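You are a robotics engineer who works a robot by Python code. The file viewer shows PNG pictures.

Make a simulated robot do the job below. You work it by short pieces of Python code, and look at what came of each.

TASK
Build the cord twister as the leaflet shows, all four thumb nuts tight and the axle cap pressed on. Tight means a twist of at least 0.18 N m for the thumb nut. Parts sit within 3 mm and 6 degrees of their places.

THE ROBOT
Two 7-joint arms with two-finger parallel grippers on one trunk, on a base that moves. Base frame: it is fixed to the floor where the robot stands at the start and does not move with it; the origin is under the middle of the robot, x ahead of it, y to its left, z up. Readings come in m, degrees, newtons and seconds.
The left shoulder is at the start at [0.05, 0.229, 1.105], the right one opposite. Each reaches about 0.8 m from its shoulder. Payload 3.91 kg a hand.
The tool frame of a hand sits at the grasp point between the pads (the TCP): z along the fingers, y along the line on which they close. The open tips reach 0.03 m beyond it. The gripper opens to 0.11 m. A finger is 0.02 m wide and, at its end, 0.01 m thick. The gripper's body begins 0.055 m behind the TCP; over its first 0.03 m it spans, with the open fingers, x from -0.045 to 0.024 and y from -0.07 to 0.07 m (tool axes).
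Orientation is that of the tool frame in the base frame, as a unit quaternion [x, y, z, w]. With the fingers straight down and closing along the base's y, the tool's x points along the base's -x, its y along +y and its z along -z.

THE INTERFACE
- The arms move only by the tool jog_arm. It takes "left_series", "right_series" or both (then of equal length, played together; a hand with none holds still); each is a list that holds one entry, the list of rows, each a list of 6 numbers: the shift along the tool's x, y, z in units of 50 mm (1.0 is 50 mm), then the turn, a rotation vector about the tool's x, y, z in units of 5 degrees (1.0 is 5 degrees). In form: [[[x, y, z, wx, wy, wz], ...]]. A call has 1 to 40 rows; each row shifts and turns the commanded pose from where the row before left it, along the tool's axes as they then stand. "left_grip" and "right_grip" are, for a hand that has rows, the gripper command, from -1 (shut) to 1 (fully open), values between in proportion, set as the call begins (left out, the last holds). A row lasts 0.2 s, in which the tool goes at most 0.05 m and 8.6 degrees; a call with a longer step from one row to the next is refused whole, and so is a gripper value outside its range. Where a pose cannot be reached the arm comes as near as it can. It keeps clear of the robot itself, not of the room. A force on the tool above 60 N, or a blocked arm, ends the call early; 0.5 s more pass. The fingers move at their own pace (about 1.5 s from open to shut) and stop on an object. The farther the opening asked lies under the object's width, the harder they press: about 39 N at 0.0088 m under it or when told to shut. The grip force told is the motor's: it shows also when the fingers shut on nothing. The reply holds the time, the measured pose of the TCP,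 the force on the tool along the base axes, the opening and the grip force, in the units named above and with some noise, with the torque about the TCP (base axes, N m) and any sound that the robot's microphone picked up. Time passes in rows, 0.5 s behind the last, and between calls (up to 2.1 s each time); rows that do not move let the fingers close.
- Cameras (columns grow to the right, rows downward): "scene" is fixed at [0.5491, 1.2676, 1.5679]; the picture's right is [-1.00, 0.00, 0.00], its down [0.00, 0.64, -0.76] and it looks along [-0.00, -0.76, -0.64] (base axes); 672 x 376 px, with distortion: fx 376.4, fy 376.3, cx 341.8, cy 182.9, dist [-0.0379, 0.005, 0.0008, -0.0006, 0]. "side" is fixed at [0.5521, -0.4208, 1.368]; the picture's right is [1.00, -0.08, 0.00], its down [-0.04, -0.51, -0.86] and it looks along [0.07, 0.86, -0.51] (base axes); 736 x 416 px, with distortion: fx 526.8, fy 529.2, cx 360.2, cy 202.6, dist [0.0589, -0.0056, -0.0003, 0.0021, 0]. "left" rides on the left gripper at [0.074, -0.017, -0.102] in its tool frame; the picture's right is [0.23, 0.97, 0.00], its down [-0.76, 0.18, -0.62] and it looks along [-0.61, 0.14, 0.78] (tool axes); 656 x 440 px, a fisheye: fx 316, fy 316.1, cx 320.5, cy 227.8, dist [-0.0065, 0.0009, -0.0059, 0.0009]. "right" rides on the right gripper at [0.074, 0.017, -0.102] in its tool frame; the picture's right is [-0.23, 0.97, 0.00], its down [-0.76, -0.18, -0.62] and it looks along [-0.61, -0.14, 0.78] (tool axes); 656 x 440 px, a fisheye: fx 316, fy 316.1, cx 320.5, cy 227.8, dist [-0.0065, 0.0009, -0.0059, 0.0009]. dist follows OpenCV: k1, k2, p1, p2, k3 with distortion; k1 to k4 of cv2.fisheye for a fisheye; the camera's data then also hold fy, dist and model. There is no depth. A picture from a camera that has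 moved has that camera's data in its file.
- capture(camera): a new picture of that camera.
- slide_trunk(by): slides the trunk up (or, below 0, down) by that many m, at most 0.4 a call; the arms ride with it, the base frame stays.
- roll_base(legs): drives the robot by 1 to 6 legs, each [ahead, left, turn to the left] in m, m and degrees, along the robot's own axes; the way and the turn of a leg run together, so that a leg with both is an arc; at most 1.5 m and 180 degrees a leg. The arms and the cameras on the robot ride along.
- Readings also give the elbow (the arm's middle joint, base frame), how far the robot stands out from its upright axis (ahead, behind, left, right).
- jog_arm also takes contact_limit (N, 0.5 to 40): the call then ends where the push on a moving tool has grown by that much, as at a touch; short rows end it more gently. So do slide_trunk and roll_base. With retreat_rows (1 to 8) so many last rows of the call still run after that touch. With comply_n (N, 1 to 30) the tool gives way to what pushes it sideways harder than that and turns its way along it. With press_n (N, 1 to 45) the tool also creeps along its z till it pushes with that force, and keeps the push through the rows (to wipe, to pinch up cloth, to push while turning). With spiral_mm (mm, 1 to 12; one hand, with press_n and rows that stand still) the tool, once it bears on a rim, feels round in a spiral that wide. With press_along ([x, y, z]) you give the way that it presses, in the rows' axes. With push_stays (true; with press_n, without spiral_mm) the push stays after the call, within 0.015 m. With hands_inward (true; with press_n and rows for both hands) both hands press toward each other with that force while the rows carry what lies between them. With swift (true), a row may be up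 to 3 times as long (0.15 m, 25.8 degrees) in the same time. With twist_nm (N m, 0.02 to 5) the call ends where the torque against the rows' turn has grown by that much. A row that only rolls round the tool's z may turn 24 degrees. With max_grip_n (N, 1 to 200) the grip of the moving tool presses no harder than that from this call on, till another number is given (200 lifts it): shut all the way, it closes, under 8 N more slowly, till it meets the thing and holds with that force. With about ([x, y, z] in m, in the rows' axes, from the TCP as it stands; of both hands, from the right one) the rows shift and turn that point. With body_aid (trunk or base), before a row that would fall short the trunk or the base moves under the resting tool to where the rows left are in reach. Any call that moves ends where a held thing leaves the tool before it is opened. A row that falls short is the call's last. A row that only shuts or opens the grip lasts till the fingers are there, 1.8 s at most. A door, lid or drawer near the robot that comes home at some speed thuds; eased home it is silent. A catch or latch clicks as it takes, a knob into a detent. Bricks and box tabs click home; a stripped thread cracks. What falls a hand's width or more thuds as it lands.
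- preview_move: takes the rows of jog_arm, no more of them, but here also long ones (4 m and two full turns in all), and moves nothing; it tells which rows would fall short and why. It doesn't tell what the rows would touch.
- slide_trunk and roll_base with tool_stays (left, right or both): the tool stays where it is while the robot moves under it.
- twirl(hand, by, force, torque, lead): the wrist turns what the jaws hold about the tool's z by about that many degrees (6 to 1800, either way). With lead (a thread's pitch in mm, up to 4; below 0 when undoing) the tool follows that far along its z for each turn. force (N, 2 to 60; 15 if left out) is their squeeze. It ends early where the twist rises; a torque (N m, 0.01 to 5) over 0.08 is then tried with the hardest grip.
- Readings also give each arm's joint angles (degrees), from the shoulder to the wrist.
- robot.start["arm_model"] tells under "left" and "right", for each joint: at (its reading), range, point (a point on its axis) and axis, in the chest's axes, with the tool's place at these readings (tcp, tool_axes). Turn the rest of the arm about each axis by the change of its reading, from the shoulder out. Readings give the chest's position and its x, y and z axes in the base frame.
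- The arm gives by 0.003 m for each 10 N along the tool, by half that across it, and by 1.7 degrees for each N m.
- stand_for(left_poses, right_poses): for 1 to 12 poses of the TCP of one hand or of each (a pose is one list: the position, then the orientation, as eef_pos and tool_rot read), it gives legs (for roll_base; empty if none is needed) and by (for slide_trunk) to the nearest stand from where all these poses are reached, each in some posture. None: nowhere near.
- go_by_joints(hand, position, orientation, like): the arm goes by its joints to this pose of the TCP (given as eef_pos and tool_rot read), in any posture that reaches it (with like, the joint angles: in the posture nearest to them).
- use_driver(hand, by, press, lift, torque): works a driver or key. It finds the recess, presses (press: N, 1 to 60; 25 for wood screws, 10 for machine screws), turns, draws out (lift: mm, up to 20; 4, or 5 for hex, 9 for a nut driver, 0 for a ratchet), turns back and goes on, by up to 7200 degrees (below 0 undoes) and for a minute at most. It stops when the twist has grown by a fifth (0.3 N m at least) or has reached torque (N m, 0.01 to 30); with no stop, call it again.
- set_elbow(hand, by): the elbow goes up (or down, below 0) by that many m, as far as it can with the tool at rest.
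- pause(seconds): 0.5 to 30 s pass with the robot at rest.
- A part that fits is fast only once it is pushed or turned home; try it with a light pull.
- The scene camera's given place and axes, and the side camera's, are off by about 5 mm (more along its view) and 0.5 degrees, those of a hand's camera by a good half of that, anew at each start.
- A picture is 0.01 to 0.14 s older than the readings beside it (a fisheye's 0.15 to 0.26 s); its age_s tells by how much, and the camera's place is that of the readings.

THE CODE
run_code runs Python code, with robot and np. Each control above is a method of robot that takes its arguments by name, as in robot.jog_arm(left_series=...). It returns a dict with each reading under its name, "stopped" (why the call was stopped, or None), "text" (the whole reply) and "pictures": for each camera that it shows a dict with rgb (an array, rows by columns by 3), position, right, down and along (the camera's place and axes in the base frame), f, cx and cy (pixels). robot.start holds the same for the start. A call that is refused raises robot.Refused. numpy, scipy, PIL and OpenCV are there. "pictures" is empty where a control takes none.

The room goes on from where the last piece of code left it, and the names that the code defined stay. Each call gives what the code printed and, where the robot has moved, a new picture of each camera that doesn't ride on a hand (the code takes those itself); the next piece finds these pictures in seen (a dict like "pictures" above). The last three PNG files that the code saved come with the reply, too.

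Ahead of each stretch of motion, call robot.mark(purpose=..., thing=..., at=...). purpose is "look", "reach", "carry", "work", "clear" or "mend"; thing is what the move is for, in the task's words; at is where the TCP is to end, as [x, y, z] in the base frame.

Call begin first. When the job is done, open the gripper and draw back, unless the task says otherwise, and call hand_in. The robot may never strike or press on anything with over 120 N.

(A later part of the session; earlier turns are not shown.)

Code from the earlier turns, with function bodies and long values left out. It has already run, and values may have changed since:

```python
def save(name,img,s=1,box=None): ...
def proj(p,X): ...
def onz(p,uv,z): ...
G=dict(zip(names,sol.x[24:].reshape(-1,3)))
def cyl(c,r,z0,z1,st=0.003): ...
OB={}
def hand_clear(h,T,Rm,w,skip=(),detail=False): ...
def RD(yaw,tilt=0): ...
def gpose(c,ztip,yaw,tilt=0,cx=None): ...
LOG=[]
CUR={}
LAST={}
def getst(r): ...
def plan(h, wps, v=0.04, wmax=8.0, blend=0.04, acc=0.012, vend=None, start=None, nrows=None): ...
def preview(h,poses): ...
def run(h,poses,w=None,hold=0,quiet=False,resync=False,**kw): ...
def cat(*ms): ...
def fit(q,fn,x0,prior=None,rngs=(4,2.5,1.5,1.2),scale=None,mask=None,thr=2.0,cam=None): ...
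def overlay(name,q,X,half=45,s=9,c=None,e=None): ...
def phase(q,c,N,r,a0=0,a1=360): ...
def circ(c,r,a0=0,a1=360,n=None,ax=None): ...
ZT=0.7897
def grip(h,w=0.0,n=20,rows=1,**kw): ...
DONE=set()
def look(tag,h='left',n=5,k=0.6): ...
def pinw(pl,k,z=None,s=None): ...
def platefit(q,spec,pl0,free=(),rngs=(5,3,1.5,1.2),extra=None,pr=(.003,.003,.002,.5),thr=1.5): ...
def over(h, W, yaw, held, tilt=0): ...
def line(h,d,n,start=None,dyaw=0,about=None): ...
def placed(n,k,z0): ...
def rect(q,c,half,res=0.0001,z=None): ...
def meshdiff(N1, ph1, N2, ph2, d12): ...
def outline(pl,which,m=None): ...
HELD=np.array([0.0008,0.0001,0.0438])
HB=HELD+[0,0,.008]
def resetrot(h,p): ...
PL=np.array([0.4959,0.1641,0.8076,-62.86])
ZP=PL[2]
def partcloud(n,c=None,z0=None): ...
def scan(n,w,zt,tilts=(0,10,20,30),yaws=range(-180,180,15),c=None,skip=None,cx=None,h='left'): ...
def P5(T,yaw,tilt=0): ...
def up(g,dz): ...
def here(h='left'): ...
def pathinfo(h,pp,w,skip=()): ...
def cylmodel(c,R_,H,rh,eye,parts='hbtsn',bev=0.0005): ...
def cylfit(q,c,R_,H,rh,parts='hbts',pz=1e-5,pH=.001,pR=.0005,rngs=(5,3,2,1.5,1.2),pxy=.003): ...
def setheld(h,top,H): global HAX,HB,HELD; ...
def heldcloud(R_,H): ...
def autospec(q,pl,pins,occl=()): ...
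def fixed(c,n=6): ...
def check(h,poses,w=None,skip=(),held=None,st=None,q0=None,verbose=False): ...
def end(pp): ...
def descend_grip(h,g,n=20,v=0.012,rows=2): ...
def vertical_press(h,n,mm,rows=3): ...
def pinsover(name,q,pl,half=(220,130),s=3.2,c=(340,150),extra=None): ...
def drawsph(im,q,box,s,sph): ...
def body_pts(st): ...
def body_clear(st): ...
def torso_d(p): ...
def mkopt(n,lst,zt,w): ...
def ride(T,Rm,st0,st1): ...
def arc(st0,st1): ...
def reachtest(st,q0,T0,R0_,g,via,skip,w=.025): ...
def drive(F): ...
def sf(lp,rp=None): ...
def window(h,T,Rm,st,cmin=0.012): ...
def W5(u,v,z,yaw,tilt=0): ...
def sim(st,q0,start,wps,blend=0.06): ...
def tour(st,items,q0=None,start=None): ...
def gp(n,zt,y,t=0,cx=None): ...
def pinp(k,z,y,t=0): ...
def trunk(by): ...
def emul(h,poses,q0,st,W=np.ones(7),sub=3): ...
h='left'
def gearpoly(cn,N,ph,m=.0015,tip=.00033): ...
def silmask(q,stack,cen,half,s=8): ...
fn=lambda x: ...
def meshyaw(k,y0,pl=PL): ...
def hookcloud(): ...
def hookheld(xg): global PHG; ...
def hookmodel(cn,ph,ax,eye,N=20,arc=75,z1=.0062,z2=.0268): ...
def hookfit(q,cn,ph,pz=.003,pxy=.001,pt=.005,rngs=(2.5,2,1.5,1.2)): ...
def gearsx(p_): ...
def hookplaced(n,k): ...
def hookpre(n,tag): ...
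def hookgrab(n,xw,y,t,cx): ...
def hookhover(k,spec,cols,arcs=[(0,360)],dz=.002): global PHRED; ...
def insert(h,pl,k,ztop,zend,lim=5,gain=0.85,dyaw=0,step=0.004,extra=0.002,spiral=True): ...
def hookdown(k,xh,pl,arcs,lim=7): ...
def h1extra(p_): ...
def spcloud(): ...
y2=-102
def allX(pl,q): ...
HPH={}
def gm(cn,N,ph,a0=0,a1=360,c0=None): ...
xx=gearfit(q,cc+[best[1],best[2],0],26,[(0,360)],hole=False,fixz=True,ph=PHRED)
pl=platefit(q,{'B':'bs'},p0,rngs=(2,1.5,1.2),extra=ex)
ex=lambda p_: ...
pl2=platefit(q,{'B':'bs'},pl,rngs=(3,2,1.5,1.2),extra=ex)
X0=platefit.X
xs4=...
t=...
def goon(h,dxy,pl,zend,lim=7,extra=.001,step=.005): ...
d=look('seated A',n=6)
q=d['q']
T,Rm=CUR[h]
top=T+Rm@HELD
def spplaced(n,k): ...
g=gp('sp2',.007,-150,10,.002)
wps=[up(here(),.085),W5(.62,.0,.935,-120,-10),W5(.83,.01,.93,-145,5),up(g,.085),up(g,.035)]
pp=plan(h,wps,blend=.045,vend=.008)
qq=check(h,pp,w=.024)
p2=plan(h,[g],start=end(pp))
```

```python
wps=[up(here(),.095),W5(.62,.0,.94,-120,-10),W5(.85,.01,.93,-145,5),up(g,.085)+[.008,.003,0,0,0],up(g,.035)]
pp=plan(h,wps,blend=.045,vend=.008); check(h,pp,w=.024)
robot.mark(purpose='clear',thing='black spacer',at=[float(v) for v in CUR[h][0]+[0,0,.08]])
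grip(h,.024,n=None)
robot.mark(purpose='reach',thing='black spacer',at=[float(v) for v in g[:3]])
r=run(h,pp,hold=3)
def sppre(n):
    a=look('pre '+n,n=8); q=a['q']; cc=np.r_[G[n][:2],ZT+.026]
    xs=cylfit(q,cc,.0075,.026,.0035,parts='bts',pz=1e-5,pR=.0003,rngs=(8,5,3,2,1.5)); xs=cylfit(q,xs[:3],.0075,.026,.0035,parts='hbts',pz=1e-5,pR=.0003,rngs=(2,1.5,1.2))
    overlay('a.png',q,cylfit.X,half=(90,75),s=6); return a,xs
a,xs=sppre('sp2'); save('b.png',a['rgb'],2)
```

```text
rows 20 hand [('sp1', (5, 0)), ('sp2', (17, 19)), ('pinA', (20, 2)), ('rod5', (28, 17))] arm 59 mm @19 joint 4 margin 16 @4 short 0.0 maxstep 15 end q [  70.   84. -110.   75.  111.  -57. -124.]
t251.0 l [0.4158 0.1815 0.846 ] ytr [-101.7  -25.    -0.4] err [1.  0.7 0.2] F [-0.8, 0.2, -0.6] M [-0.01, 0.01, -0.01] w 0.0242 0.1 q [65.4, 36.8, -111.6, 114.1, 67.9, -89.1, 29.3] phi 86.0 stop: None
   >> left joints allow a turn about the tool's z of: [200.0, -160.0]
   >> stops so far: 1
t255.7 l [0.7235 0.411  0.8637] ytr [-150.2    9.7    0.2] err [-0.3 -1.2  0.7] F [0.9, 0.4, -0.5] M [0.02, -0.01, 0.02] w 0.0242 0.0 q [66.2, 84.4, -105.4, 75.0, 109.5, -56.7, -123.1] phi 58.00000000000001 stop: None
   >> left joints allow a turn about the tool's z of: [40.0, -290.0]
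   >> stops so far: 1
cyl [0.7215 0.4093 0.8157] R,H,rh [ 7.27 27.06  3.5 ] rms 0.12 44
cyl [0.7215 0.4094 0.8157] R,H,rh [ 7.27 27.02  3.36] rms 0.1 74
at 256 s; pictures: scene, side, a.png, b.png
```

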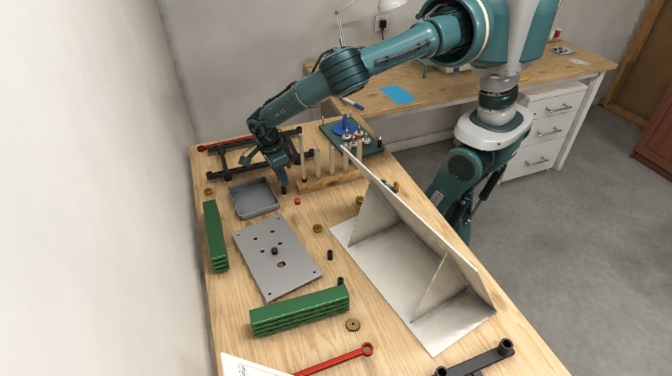

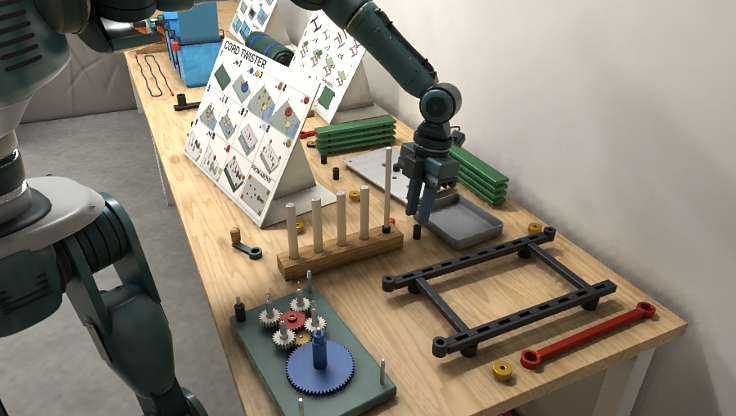

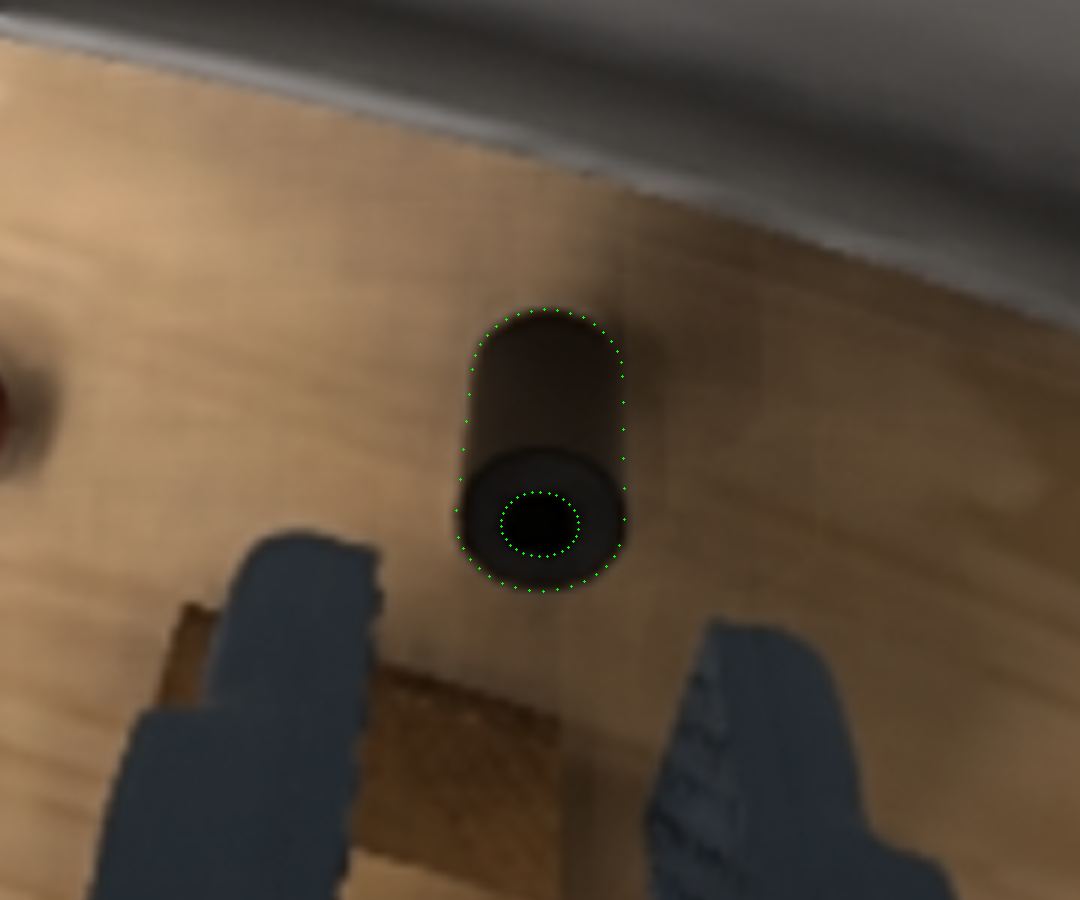

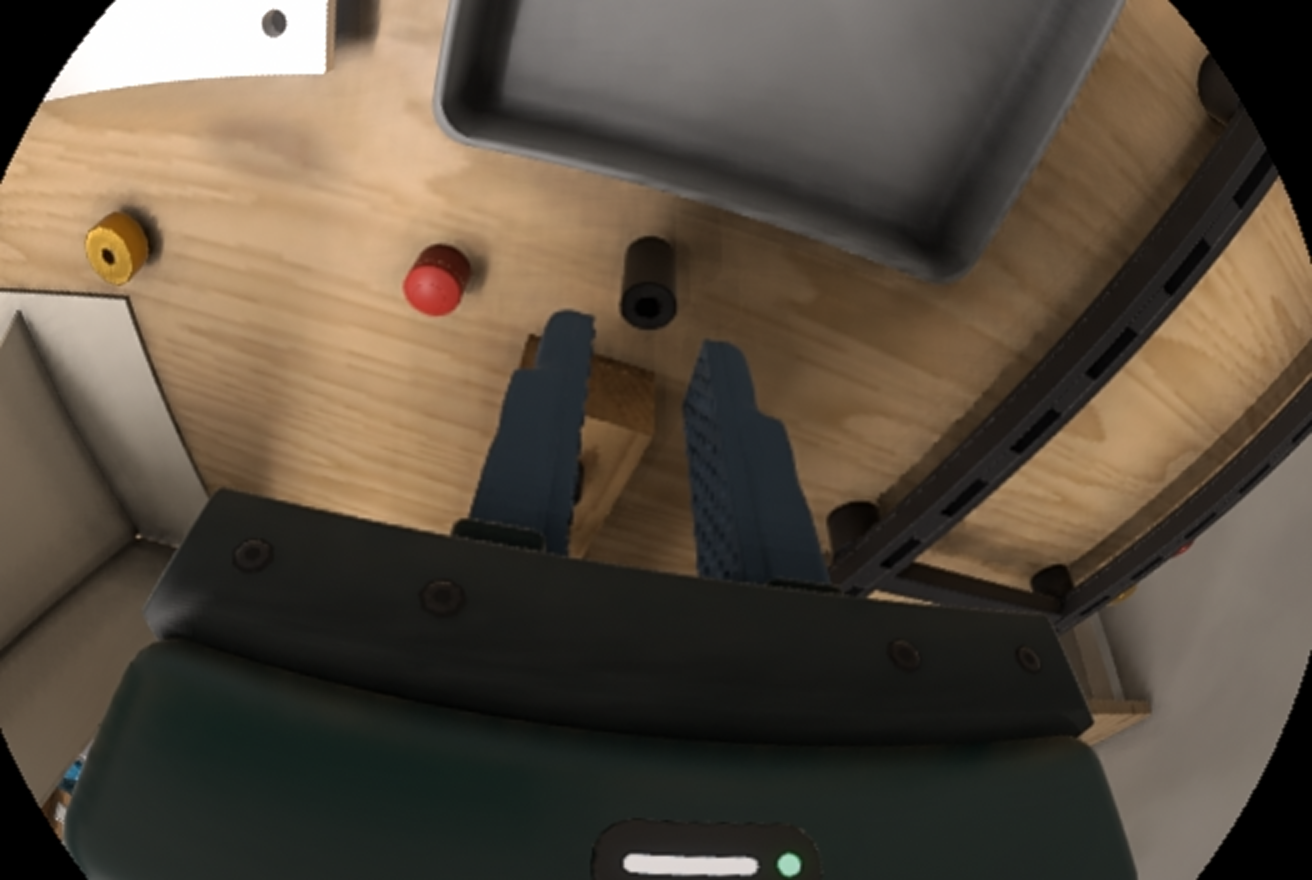

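```python
A_SP2=a; q=a['q']
xn=cylfit(q,onz(q,np.array([108/2-.25,256/2-.25]),ZT+.011),.0128,.011,.0033,parts='hBt',pz=.0005); G['nut2']=xn[:3].copy(); OB['nut2']=cyl(xn,.0132,ZT,ZT+.012)
xc=cylfit(q,np.r_[G['cap'][:2],ZT+.015],.0085,.015,.003,parts='bts',pz=.002,pH=.003,rngs=(8,5,3,2,1.5)); overlay('c.png',q,cylfit.X,half=(30,30),s=10)
def spgrab(n,xs,y,t,cx,zt=.007):
    G[n]=np.r_[xs[:2],ZT+.026]; g=gp(n,zt,y,t,cx)
    robot.mark(purpose='reach',thing='black spacer',at=[float(v) for v in g[:3]])
    r=run(h,plan(h,[g],v=.015,acc=.006),contact_limit=4)
    if r['stopped']: return None,None
    grip(h,0,12,4)
    b=look('grip '+n,n=8); xg=cylfit(b['q'],xs[:3],.0072,.0268,.0034,parts='hBT',pz=1e-5,pR=.0002,pH=.0005,rngs=(3,2,1.5,1.2)); setheld(h,xg,.026); print(HELD*1000,HB*1000); del OB[n]
    t_=overlay(None,b['q'],cylfit.X,half=(50,55),s=7); save('b.png',np.clip(t_*1.8,0,255).astype(np.uint8)); return b,xg
b,xg=spgrab('sp2',xs,-150,10,.002)
for k,y2 in [('B',-150),('B',-120),('B',-100),('C',-120)]:
    tgt=over(h,pinw(PL,k,.053),y2,HB,10); endp=up(tgt,-.053)
    print(k,y2,hand_clear(h,endp[:3],RD(y2,10),.023,skip=('pin'+k,'base'),detail=True))
    pp=plan(h,[up(here(),.075)+[.008,.003,0,0,0],W5(.85,.0,.92,-145,10),up(tgt,.02)+[.04,-.015,0,0,0],tgt],blend=.045,vend=.006); check(h,pp,held=spcloud())
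```

```text
cyl [0.609  0.5653 0.8007] R,H,rh [12.56 11.24  3.28] rms 0.1 58
cyl [0.6783 0.454  0.8051] R,H,rh [ 8.66 13.66  3.  ] rms 0.08 44
t257.7 l [0.7241 0.4139 0.8295] ytr [-150.    10.2   -0.2] err [-0.2  2.9  1.5] F [0.0, 0.3, -0.4] M [-0.01, -0.01, 0.0] w 0.0242 0.0 q [61.2, 79.5, -106.3, 68.7, 114.6, -52.7, -127.2] phi 53.0 stop: None
   >> left joints allow a turn about the tool's z of: [40.0, -300.0]
   >> stops so far: 1
t259.6 l [0.724  0.4139 0.8295] ytr [-150.    10.2   -0.2] err [-0.3  2.9  1.5] F [0.3, 0.0, 0.3] M [0.01, -0.02, -0.01] w 0.0139 10.8 q [61.2, 79.5, -106.3, 68.6, 114.7, -52.7, -127.2] phi 53.0 stop: None
   >> left joints allow a turn about the tool's z of: [40.0, -300.0]
   >> stops so far: 1
cyl [0.7203 0.4101 0.8157] R,H,rh [ 7.19 26.85  3.31] rms 0.18 54
[-1.9029 -0.1645 13.8039] [ 2.6411 -0.1042 39.4037]
B -150 [(0.0111, 'g3'), (0.0199, 'co2'), (0.0208, 'rod1'), (0.0213, 'rod2')]
rows 16 hand [('pinB', (20, 15)), ('tray', (24, 0)), ('rod5', (32, 2)), ('frame', (111, 5))] arm 48 mm @0 joint 4 margin 21 @15 short 0.0 maxstep 11 end q [  71.   81. -106.  123.   76.  -58.  -61.]
  held [28 26 38 57 59 49 50 50 50 50 60 46 27 16 12 10]
B -120 [(-0.0018, 'rod3'), (0.002, 'rod2'), (0.0074, 'rod1'), (0.0203, 'g3')]
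rows 16 hand [('rod5', (16, 9)), ('pinB', (20, 15)), ('tray', (24, 0)), ('frame', (111, 5))] arm 48 mm @0 joint 4 margin 18 @15 short 0.0 maxstep 13 end q [  70.   84. -107.  126.   69.  -53.  -28.]
  held [28 26 38 57 59 49 50 50 50 50 60 46 27 16 12 10]
B -100 [(0.0008, 'rod2'), (0.0048, 'rod1'), (0.022, 'g3'), (0.0234, 'rod3')]
rows 16 hand [('rod5', (13, 9)), ('pinB', (20, 15)), ('tray', (24, 0)), ('frame', (111, 5))] arm 49 mm @0 joint 4 margin 15 @15 short 0.0 maxstep 17 end q [  69.   85. -108.  129.   62.  -52.   -3.]
  held [28 26 38 57 59 49 50 50 50 50 60 46 27 16 12 10]
C -120 [(0.017, 'blue'), (0.0377, 'pinX'), (0.057, 'frame'), (0.0838, 'g2')]
rows 18 hand [('pinC', (20, 17)), ('tray', (24, 0)), ('rod5', (32, 2)), ('frame', (100, 13))] arm 48 mm @0 joint 3 margin 41 @0 short 0.0 maxstep 10 end q [  78.   49. -104.   88.   89.  -58.  -36.]
  held [29 27 36 55 61 48 50 53 52 51 53 50 52 42 26 16 12 10]
at 260 s; pictures: scene, side, c.png, b.png
```

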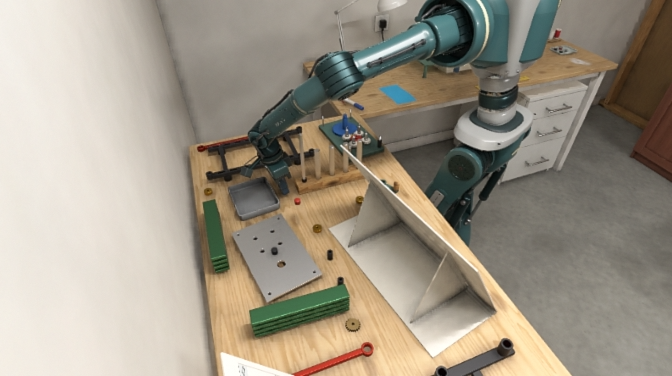

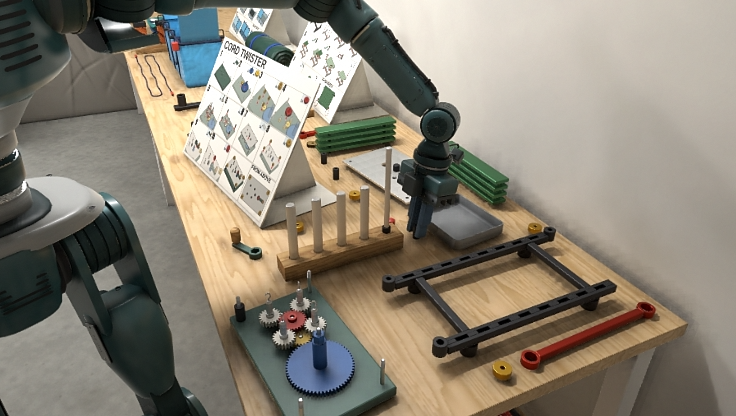

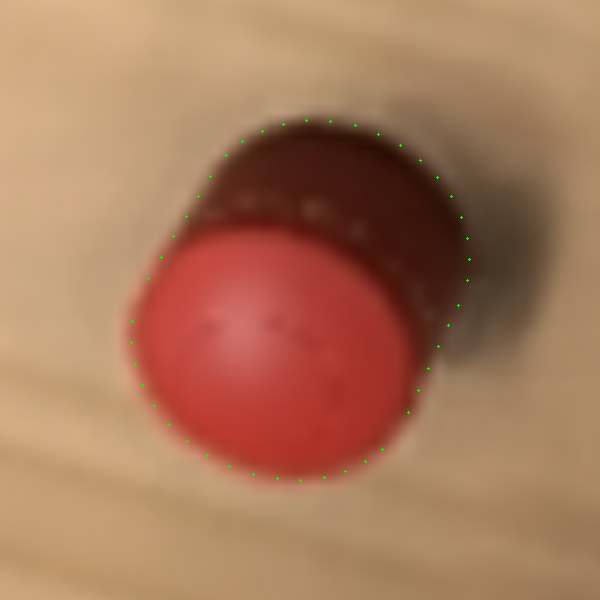

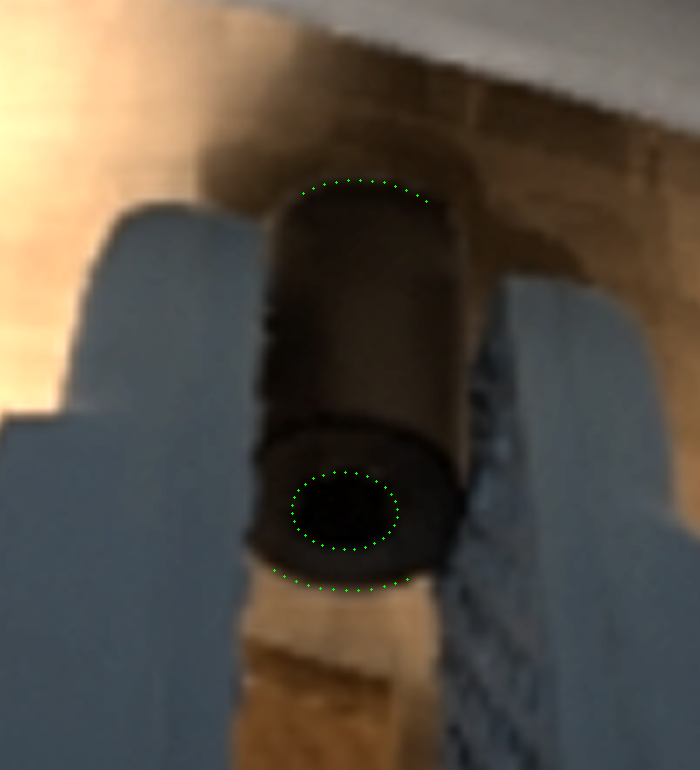

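```python
G['cap']=xc[:3].copy(); OB['cap']=cyl(xc,.009,ZT,ZT+.016)
k,y2='B',-150
tgt=over(h,pinw(PL,k,.053),y2,HB,10)
pp=plan(h,[up(here(),.075)+[.008,.003,0,0,0],W5(.86,-.005,.92,-150,10),up(tgt,.02)+[.04,-.015,0,0,0],tgt],blend=.045,vend=.006); check(h,pp,held=spcloud())
robot.mark(purpose='carry',thing='black spacer',at=[float(v) for v in tgt[:3]])
r=run(h,pp,hold=3)
c=look('hover B',n=8); q=c['q']; T,Rm=CUR[h]; top=T+Rm@HELD
xs3=cylfit(q,top,.0072,.0268,.0033,parts='hBT',pz=.001,pxy=.001,pR=.0001,pH=.0002,rngs=(3,2,1.5,1.2)); print((xs3[:3]-top)*1000)
overlay('a.png',q,np.vstack([allX(PL,q),cylfit.X]),half=(250,170),s=2.4,c=(330,170))
```

```text
rows 17 hand [('pinB', (20, 16)), ('tray', (24, 0)), ('rod5', (32, 2)), ('frame', (101, 5))] arm 48 mm @0 joint 4 margin 21 @16 short 0.0 maxstep 11 end q [  71.   81. -107.  123.   76.  -57.  -61.]
  held [29 27 35 54 59 48 50 50 50 50 50 63 43 25 15 12 10]
t263.7 l [0.5243 0.2459 0.9011] ytr [-150.1   10.2    0.1] err [ 0.4 -0.1  1.2] F [0.3, -0.9, 0.9] M [0.01, 0.0, 0.0] w 0.0139 10.7 q [73.8, 81.3, -109.6, 123.3, 76.4, -56.9, -61.5] phi 73.0 stop: None
   >> left joints allow a turn about the tool's z of: [110.0, -230.0]
   >> stops so far: 1
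cyl [0.5204 0.2441 0.8877] R,H,rh [ 7.2  26.87  3.28] rms 0.28 52
[0.2766 0.1024 0.1746]
at 264 s; pictures: scene, side, a.png
```

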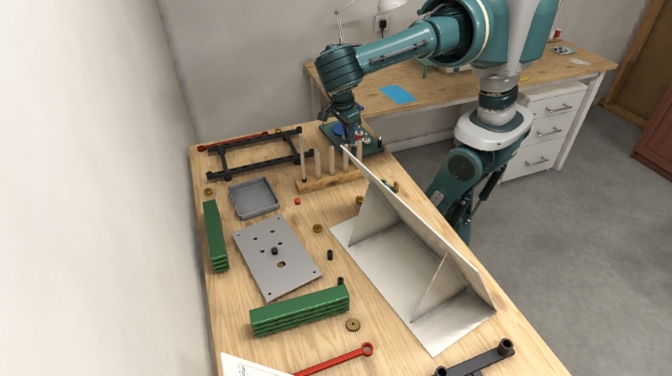

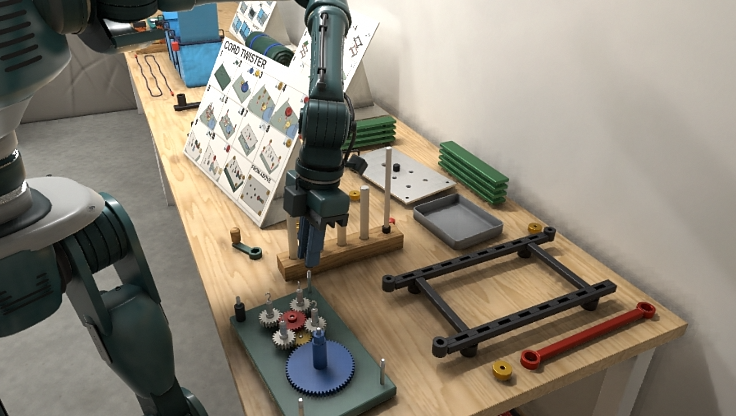

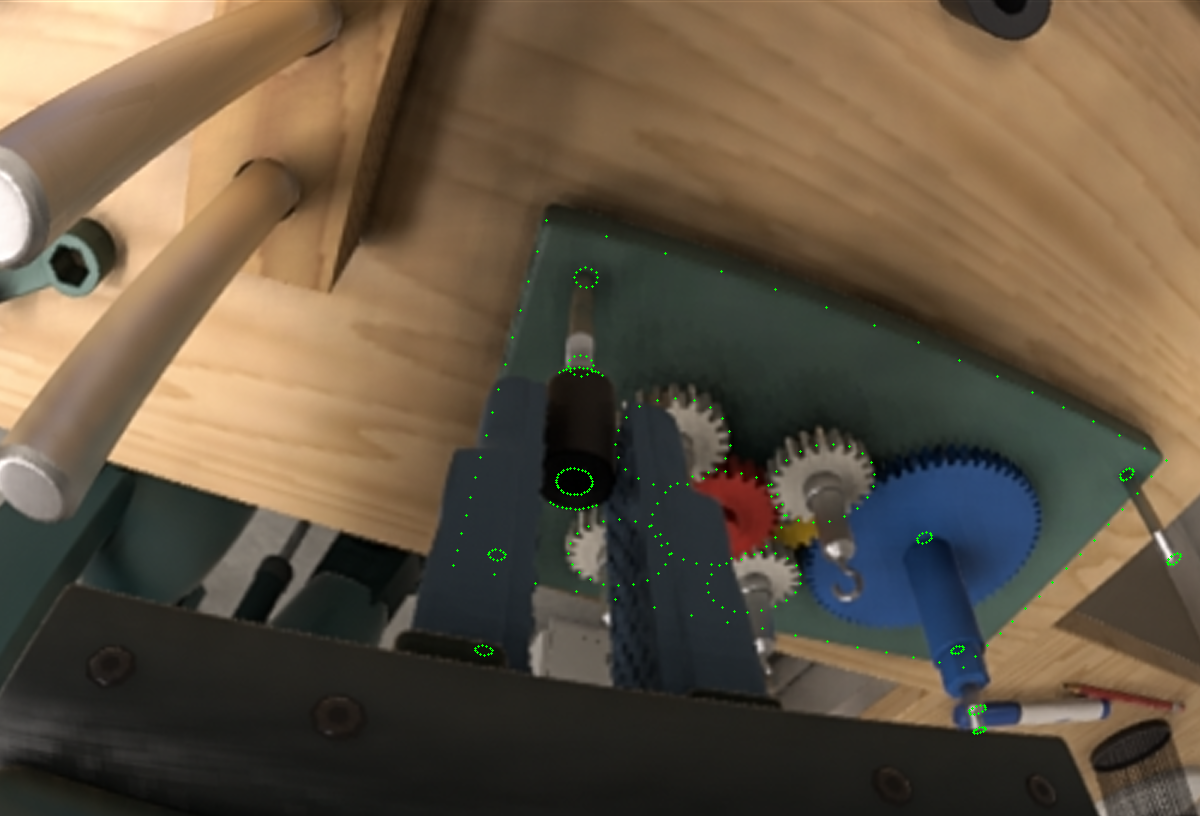

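```python
HPH['M']=2.7; HPH['X']=0.8
GN={'M':(26,.018),'X':(60,.008),'H1':(20,.018),'H2':(20,.018),'H3':(20,.018),'H4':(20,.018)}
def asmfit(q,spec,gears,p0=None,edges_=None,more=None,rngs=(2,1.5,1.2)):
    p0=np.array(PL if p0 is None else p0,float)
    sc=[(sum(phase(q,pinw(p0,k,GN[k][1])+[dx,dy,0],GN[k][0],GN[k][0]*.00075,*ar)[1] for k,ar in gears.items()),dx,dy) for dx in np.arange(-.003,.0031,.0005) for dy in np.arange(-.003,.0031,.0005)] if gears else [(0,0,0)]
    _,dx,dy=max(sc); p0[:2]+=[dx,dy]; print('start shift',round(dx*1000,1),round(dy*1000,1))
    ex=lambda p_:cat(*([gm(pinw(p_,k,GN[k][1]),GN[k][0],HPH[k],*ar) for k,ar in gears.items()]+([outline(p_,edges_)] if edges_ else [])+([more(p_)] if more else [])))
    return platefit(q,spec,p0,rngs=rngs,extra=ex if (gears or edges_ or more) else None)
pl=asmfit(q,{'B':'bs','C':'bs'},{'H3':(-60,130),'H2':(-60,30),'X':(-90,60)}); X0=platefit.X
pl_b=platefit(q,{'B':'bs'},pl,rngs=(2,1.5,1.2),pr=(.003,.003,1e-5,1e-3))
print('offset',(pinw(pl,'B',0)-xs3[:3])*1000,(pinw(pl_b,'B',0)-xs3[:3])*1000,(pinw(pl,'B',0)-top)*1000)
overlay('a.png',q,X0,half=(150,100),s=4,c=(440,170))
```

```text
start shift -0.5 0.0
plate [0.495  0.1634 0.8068] -62.76 {} sd [0.05 0.11 0.1 ] 0.03 rms 0.26 282
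plate [0.4948 0.1638 0.8068] -62.76 {} sd [0.1  0.09 0.01] 0.0 rms 0.28 23
offset [ -1.3401  -0.737  -80.8998] [ -1.5301  -0.3791 -80.8998] [ -1.0636  -0.6345 -80.7252]
at 264 s; pictures: a.png
```

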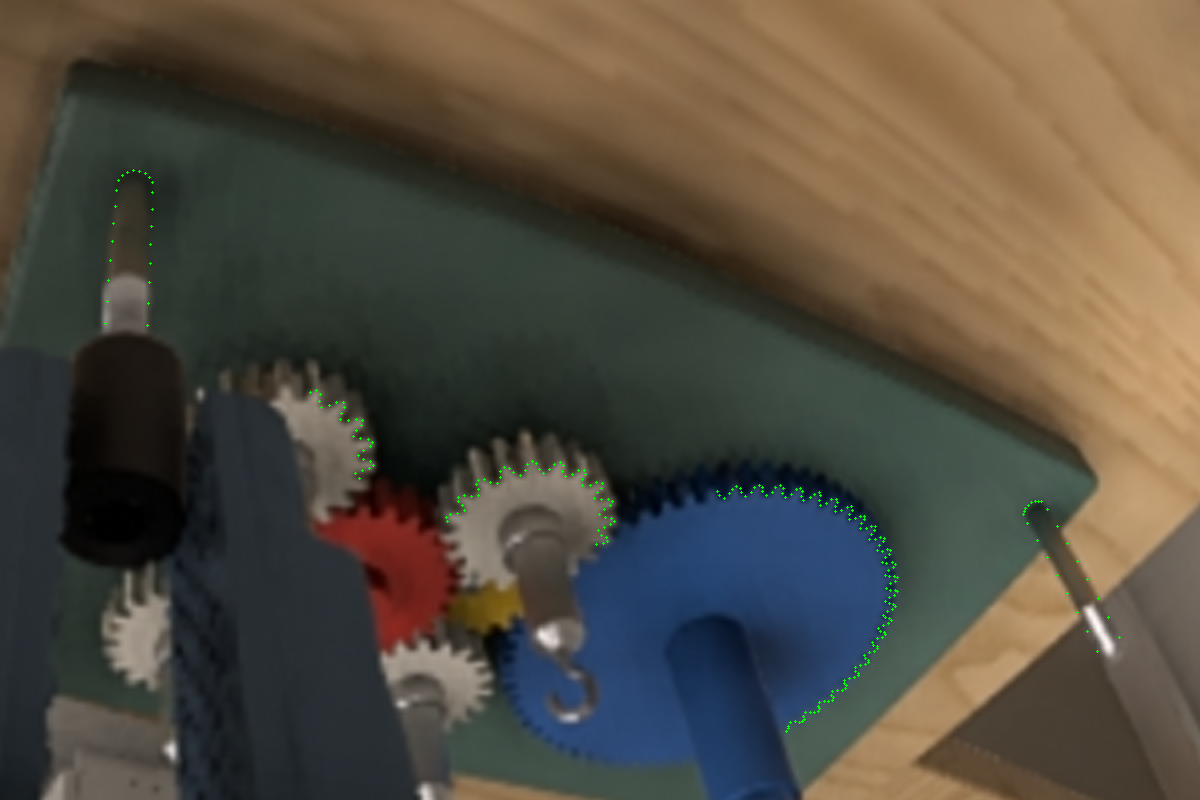

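```python
setheld(h,(xs3[:3]+top)/2,.0265)
robot.mark(purpose='carry',thing='black spacer',at=[float(v) for v in over(h,pinw(pl,'B',0),y2,HB,10)[:3]])
left=insert(h,pl,'B',.043,0,lim=6,extra=.001,gain=.9,step=.005)
d=look('seated B',n=6); q=d['q']; T,Rm=CUR[h]; top=T+Rm@HELD
overlay('a.png',q,np.vstack([circ(top,.0034)[0],circ(top,.007)[0],circ(pinw(pl,'B',.043),.002)[0]]),half=(150,100),s=4,c=(400,170))
```

```text
offset [ -1.2   -0.69 -54.31] gap 11.3
t265.2 l [0.523  0.2456 0.8894] ytr [-150.1   10.2    0.1] err [ 0.1  0.2 44. ] F [-1.4, 0.6, 1.3] M [-0.01, 0.06, 0.0] w 0.0139 10.3 q [72.2, 80.1, -109.9, 121.9, 75.4, -55.3, -61.2] phi 72.0 stop: stopped in row 5 (left hand): the force on the tool changed by as much as was asked; the commanded pose now lies on the row's line, as far along as the tool got
   >> left joints allow a turn about the tool's z of: [110.0, -230.0]
   >> stops so far: 1
   >> stopped in row 5 (left hand): the force on the tool changed by as much as was asked; the commanded pose now lies on the row's line, as far along as the tool got
bottom now at 43.0 mm
t268.2 l [0.5235 0.2456 0.8469] ytr [-150.1   10.2    0.1] err [0.5 0.  1.5] F [-0.3, -0.2, 0.3] M [0.04, 0.03, 0.0] w 0.0139 10.5 q [67.0, 75.5, -111.5, 116.3, 71.9, -49.1, -59.9] phi 68.0 stop: stopped in row 11 (left hand): the force on the tool changed by as much as was asked; the commanded pose now lies on the row's line, as far along as the tool got
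   >> left joints allow a turn about the tool's z of: [110.0, -230.0]
   >> stops so far: 1
   >> stopped in row 11 (left hand): the force on the tool changed by as much as was asked; the commanded pose now lies on the row's line, as far along as the tool got
second push: bottom at 0.5 mm
at 268 s; pictures: scene, side, a.png
```

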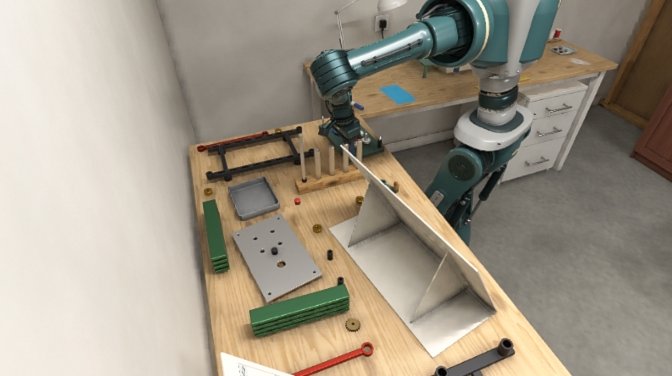

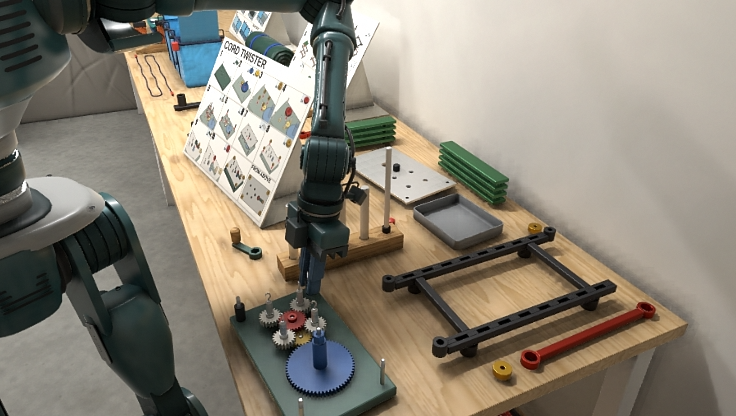

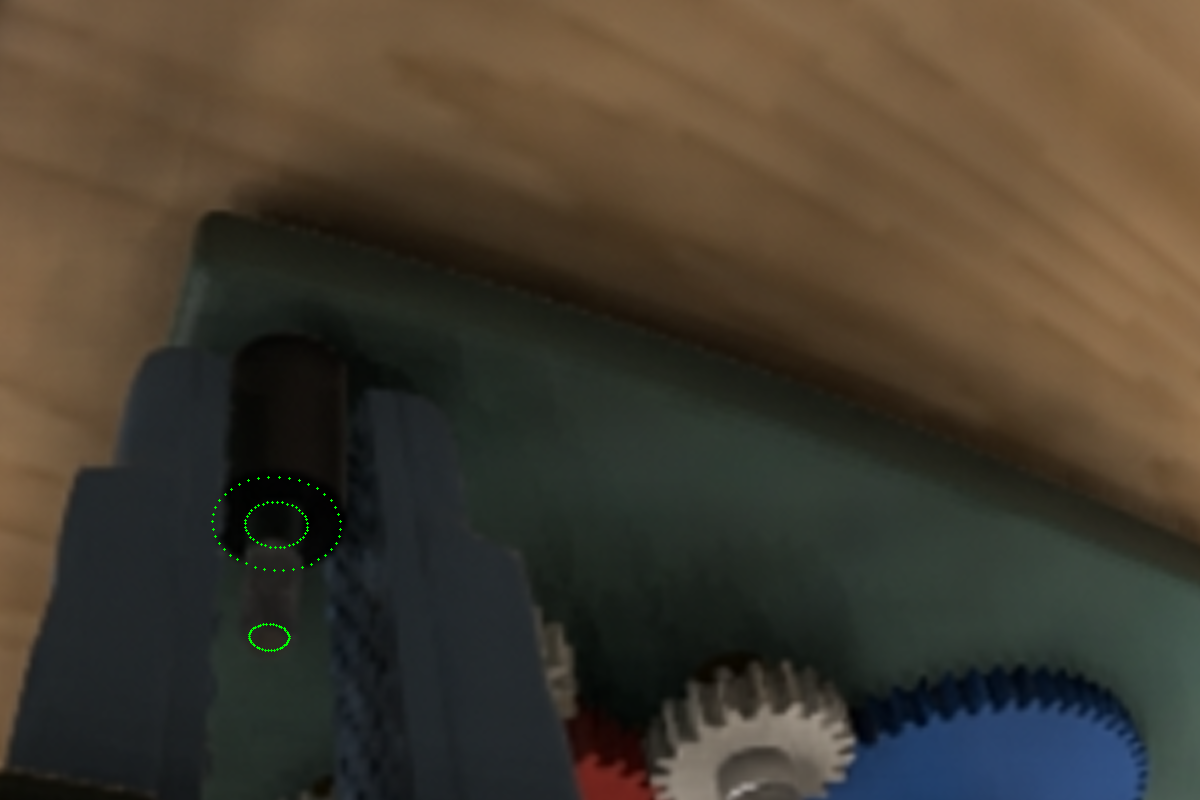

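```python
spplaced('sp2','B'); st=getst(LAST)
for n in ('sp3','sp4'):
  print(n)
  for y,t in [(-30,-15),(-30,-22),(-15,-15),(-45,-15),(-45,-22),(-150,15),(-165,15),(-180,15),(-120,0)]:
    g=gp(n,.007,y,t,-.002*np.sign(-t)); hc=hand_clear(h,g[:3],RD(y,t),.024,skip=(n,))
    wps=[up(here(),.07),W5(.86,-.005,.93,(-150*2+y)/3,3),W5(.91,.26,.94,y,t*.6),up(g,.07)+[.03,0,0,0,0],up(g,.035)]
    pp=plan(h,wps,blend=.06); pp+=plan(h,[g],start=end(pp)); print(y,t,int(hc*1000),end=' '); check(h,pp,w=.024,skip=(n,'sp2','pinB'))
```

```text
sp3
-30 -15 26 rows 30 hand [('g3', (10, 0)), ('rod5', (20, 4)), ('knob', (26, 29)), ('leaflet', (39, 25))] arm 26 mm @29 joint 3 margin 10 @29 short 0.0 maxstep 10 end q [  74.  105. -137.   79.  107.  -45.  -20.]
-30 -22 24 rows 30 hand [('g3', (10, 0)), ('rod5', (20, 4)), ('knob', (24, 29)), ('leaflet', (64, 22))] arm 32 mm @29 joint 3 margin 11 @29 short 0.0 maxstep 10 end q [  70.   99. -136.   75.  110.  -50.  -19.]
-15 -15 26 rows 32 hand [('g3', (10, 0)), ('rod5', (17, 4)), ('knob', (27, 31)), ('leaflet', (32, 27))] arm 32 mm @31 joint 3 margin 8 @31 short 0.1 maxstep 9 end q [  76.  105. -139.   76.  115.  -47.  -13.]
-45 -15 26 rows 29 hand [('g3', (10, 0)), ('rod5', (22, 4)), ('knob', (27, 28)), ('leaflet', (67, 21))] arm 18 mm @28 joint 3 margin 12 @28 short 0.0 maxstep 10 end q [  73.  106. -135.   83.   99.  -43.  -27.]
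-45 -22 25 rows 29 hand [('g3', (10, 0)), ('rod5', (22, 4)), ('knob', (26, 28)), ('leaflet', (71, 21))] arm 22 mm @28 joint 3 margin 14 @28 short 0.0 maxstep 10 end q [  69.  101. -133.   81.   98.  -49.  -23.]
-150 15 40 rows 27 hand [('g3', (10, 0)), ('rod5', (38, 3)), ('knob', (41, 26)), ('wall', (61, 15))] arm 38 mm @26 joint 3 margin 2 @25 short 3.7 maxstep 10 end q [  80.  106. -145.   69.  135.  -49. -169.]
-165 15 34 rows 27 hand [('g3', (10, 0)), ('knob', (34, 26)), ('rod5', (39, 3)), ('wall', (57, 15))] arm 11 mm @26 joint 7 margin 2 @22 short 0.0 maxstep 10 end q [ 106.  119. -145.   70.  101.  -64. -169.]
-180 15 29 rows 27 hand [('g3', (10, 0)), ('knob', (30, 26)), ('rod5', (40, 3)), ('wall', (55, 15))] arm 9 mm @24 joint 7 margin 3 @18 short 65.7 maxstep 26 end q [  95.  120. -135.   86.   93.  -63. -169.]
-120 0 34 rows 27 hand [('g3', (10, 0)), ('leaflet', (34, 22)), ('knob', (34, 25)), ('rod5', (36, 3))] arm 4 mm @26 joint 3 margin 7 @26 short 0.1 maxstep 10 end q [  82.  117. -140.   84.  105.  -34. -117.]
sp4
-30 -15 19 rows 32 hand [('g3', (10, 0)), ('slats2', (19, 30)), ('rod5', (19, 4)), ('slats1', (115, 19))] arm 11 mm @31 joint 3 margin 2 @31 short 0.1 maxstep 17 end q [ 100.  121. -145.   68.   94.  -58.  -34.]
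-30 -22 19 rows 32 hand [('g3', (10, 0)), ('rod5', (19, 4)), ('slats2', (20, 27)), ('wall', (108, 19))] arm 43 mm @31 joint 3 margin 2 @31 short 0.1 maxstep 18 end q [  62.   97. -145.   65.  135.  -42.  -42.]
-15 -15 15 rows 33 hand [('g3', (10, 0)), ('slats2', (15, 31)), ('rod5', (17, 4)), ('leaflet', (76, 24))] arm 9 mm @32 joint 3 margin 2 @31 short 0.0 maxstep 18 end q [ 105.  122. -145.   63.   96.  -62.  -25.]
-45 -15 22 rows 31 hand [('g3', (10, 0)), ('rod5', (22, 4)), ('slats2', (22, 26)), ('slats1', (116, 18))] arm 13 mm @30 joint 3 margin 2 @30 short 0.1 maxstep 10 end q [  92.  118. -145.   72.   95.  -50.  -43.]
-45 -22 22 rows 31 hand [('g3', (10, 0)), ('rod5', (22, 4)), ('slats2', (23, 26)), ('slats1', (114, 17))] arm 32 mm @30 joint 3 margin 2 @30 short 0.1 maxstep 10 end q [  70.  103. -145.   71.  112.  -41.  -41.]
-150 15 9 rows 29 hand [('slats2', (9, 28)), ('g3', (10, 0)), ('rod5', (38, 3)), ('wall', (59, 15))] arm -26 mm @28 joint 7 margin 3 @21 short 26.8 maxstep 20 end q [ 122.  136. -127.   61.   78.  -83. -169.]
-165 15 13 rows 29 hand [('g3', (10, 0)), ('slats2', (14, 25)), ('rod5', (39, 3)), ('wall', (56, 15))] arm 43 mm @28 joint 7 margin 3 @18 short 103.7 maxstep 19 end q [ 108.  120. -131.   67.   93.  -80. -169.]
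-180 15 13 rows 29 hand [('g3', (10, 0)), ('slats2', (14, 28)), ('rod5', (40, 3)), ('wall', (53, 15))] arm 61 mm @18 joint 7 margin 5 @15 short 269.1 maxstep 38 end q [  95.  112. -109.   78.   92.  -77. -167.]
-120 0 22 rows 29 hand [('g3', (10, 0)), ('slats2', (22, 23)), ('rod5', (36, 4)), ('wall', (96, 14))] arm 4 mm @28 joint 3 margin 4 @28 short 0.0 maxstep 10 end q [  92.  125. -143.   71.  111.  -42. -138.]
at 268 s; pictures: none, as the robot has not moved
```

```python
y,t=-28,-22; g=gp('sp3',.007,y,t,-.003)
wps=[up(here(),.075),W5(.72,-.01,.93,-150,6),W5(.87,-.0,.93,-115,2),W5(.91,.26,.94,y-15,t*.6),up(g,.07)+[.03,0,0,0,0],up(g,.035)]
pp=plan(h,wps,blend=.055,vend=.008); check(h,pp,w=.024,verbose=False); print([int(hand_clear(h,p[0],p[1],.024)*1000) for p in pp]); preview(h,pp)
robot.mark(purpose='clear',thing='black spacer',at=[float(v) for v in CUR[h][0]+[0,0,.07]])
grip(h,.024,n=None)
robot.mark(purpose='reach',thing='black spacer',at=[float(v) for v in g[:3]])
r=run(h,pp,hold=3)
a,xs=sppre('sp3'); save('b.png',a['rgb'],2)
check(h,plan(h,[P5(gpose(xs,ZT+.007,y,t,-.003)[0],y,t)],v=.015),skip=('sp3',),verbose=True)
```

```text
rows 28 hand [('sp2', (4, 0)), ('pinB', (9, 1)), ('sp3', (17, 27)), ('rod5', (48, 3))] arm 45 mm @27 joint 3 margin 21 @27 short 0.0 maxstep 8 end q [  70.  107. -126.   80.  103.  -58.  -16.]
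[4, 8, 22, 48, 52, 69, 243, 210, 184, 161, 148, 145, 149, 145, 141, 138, 135, 128, 119, 111, 120, 134, 151, 66, 54, 31, 21, 17]
preview: every row is in reach
t268.8 l [0.5236 0.2455 0.8469] ytr [-150.1   10.2    0.1] err [ 0.5 -0.  -0. ] F [-0.3, 0.0, 1.0] M [-0.02, 0.02, 0.01] w 0.024 0.0 q [67.0, 75.5, -111.5, 116.3, 71.9, -49.1, -59.9] phi 68.0 stop: None
   >> left joints allow a turn about the tool's z of: [110.0, -230.0]
   >> stops so far: 1
t275.1 l [0.5812 0.6528 0.8649] ytr [-28.  -21.9   0.4] err [-2.2 -1.   1.6] F [-0.9, -0.3, 1.5] M [0.02, -0.03, -0.01] w 0.024 0.1 q [69.6, 106.9, -126.1, 81.0, 102.5, -58.0, -14.9] phi 39.0 stop: None
   >> left joints allow a turn about the tool's z of: [150.0, -190.0]
   >> stops so far: 1
cyl [0.5775 0.6586 0.8157] R,H,rh [ 7.54 26.84  3.5 ] rms 0.14 44
cyl [0.5774 0.6587 0.8157] R,H,rh [ 7.55 26.31  3.7 ] rms 0.19 74
rows 4 hand [('knob', (23, 3))] arm 34 mm @3 joint 3 margin 10 @3 short 0.0 maxstep 4 end q [  71.   99. -137.   74.  112.  -51.  -19.]
[[  70.  106. -127.   80.  104.  -57.  -16.   44.]
 [  71.  103. -131.   78.  106.  -55.  -17.   40.]
 [  71.  100. -135.   75.  110.  -52.  -18.   36.]
 [  71.   99. -137.   74.  112.  -51.  -19.   35.]]
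at 275 s; pictures: scene, side, a.png, b.png
```

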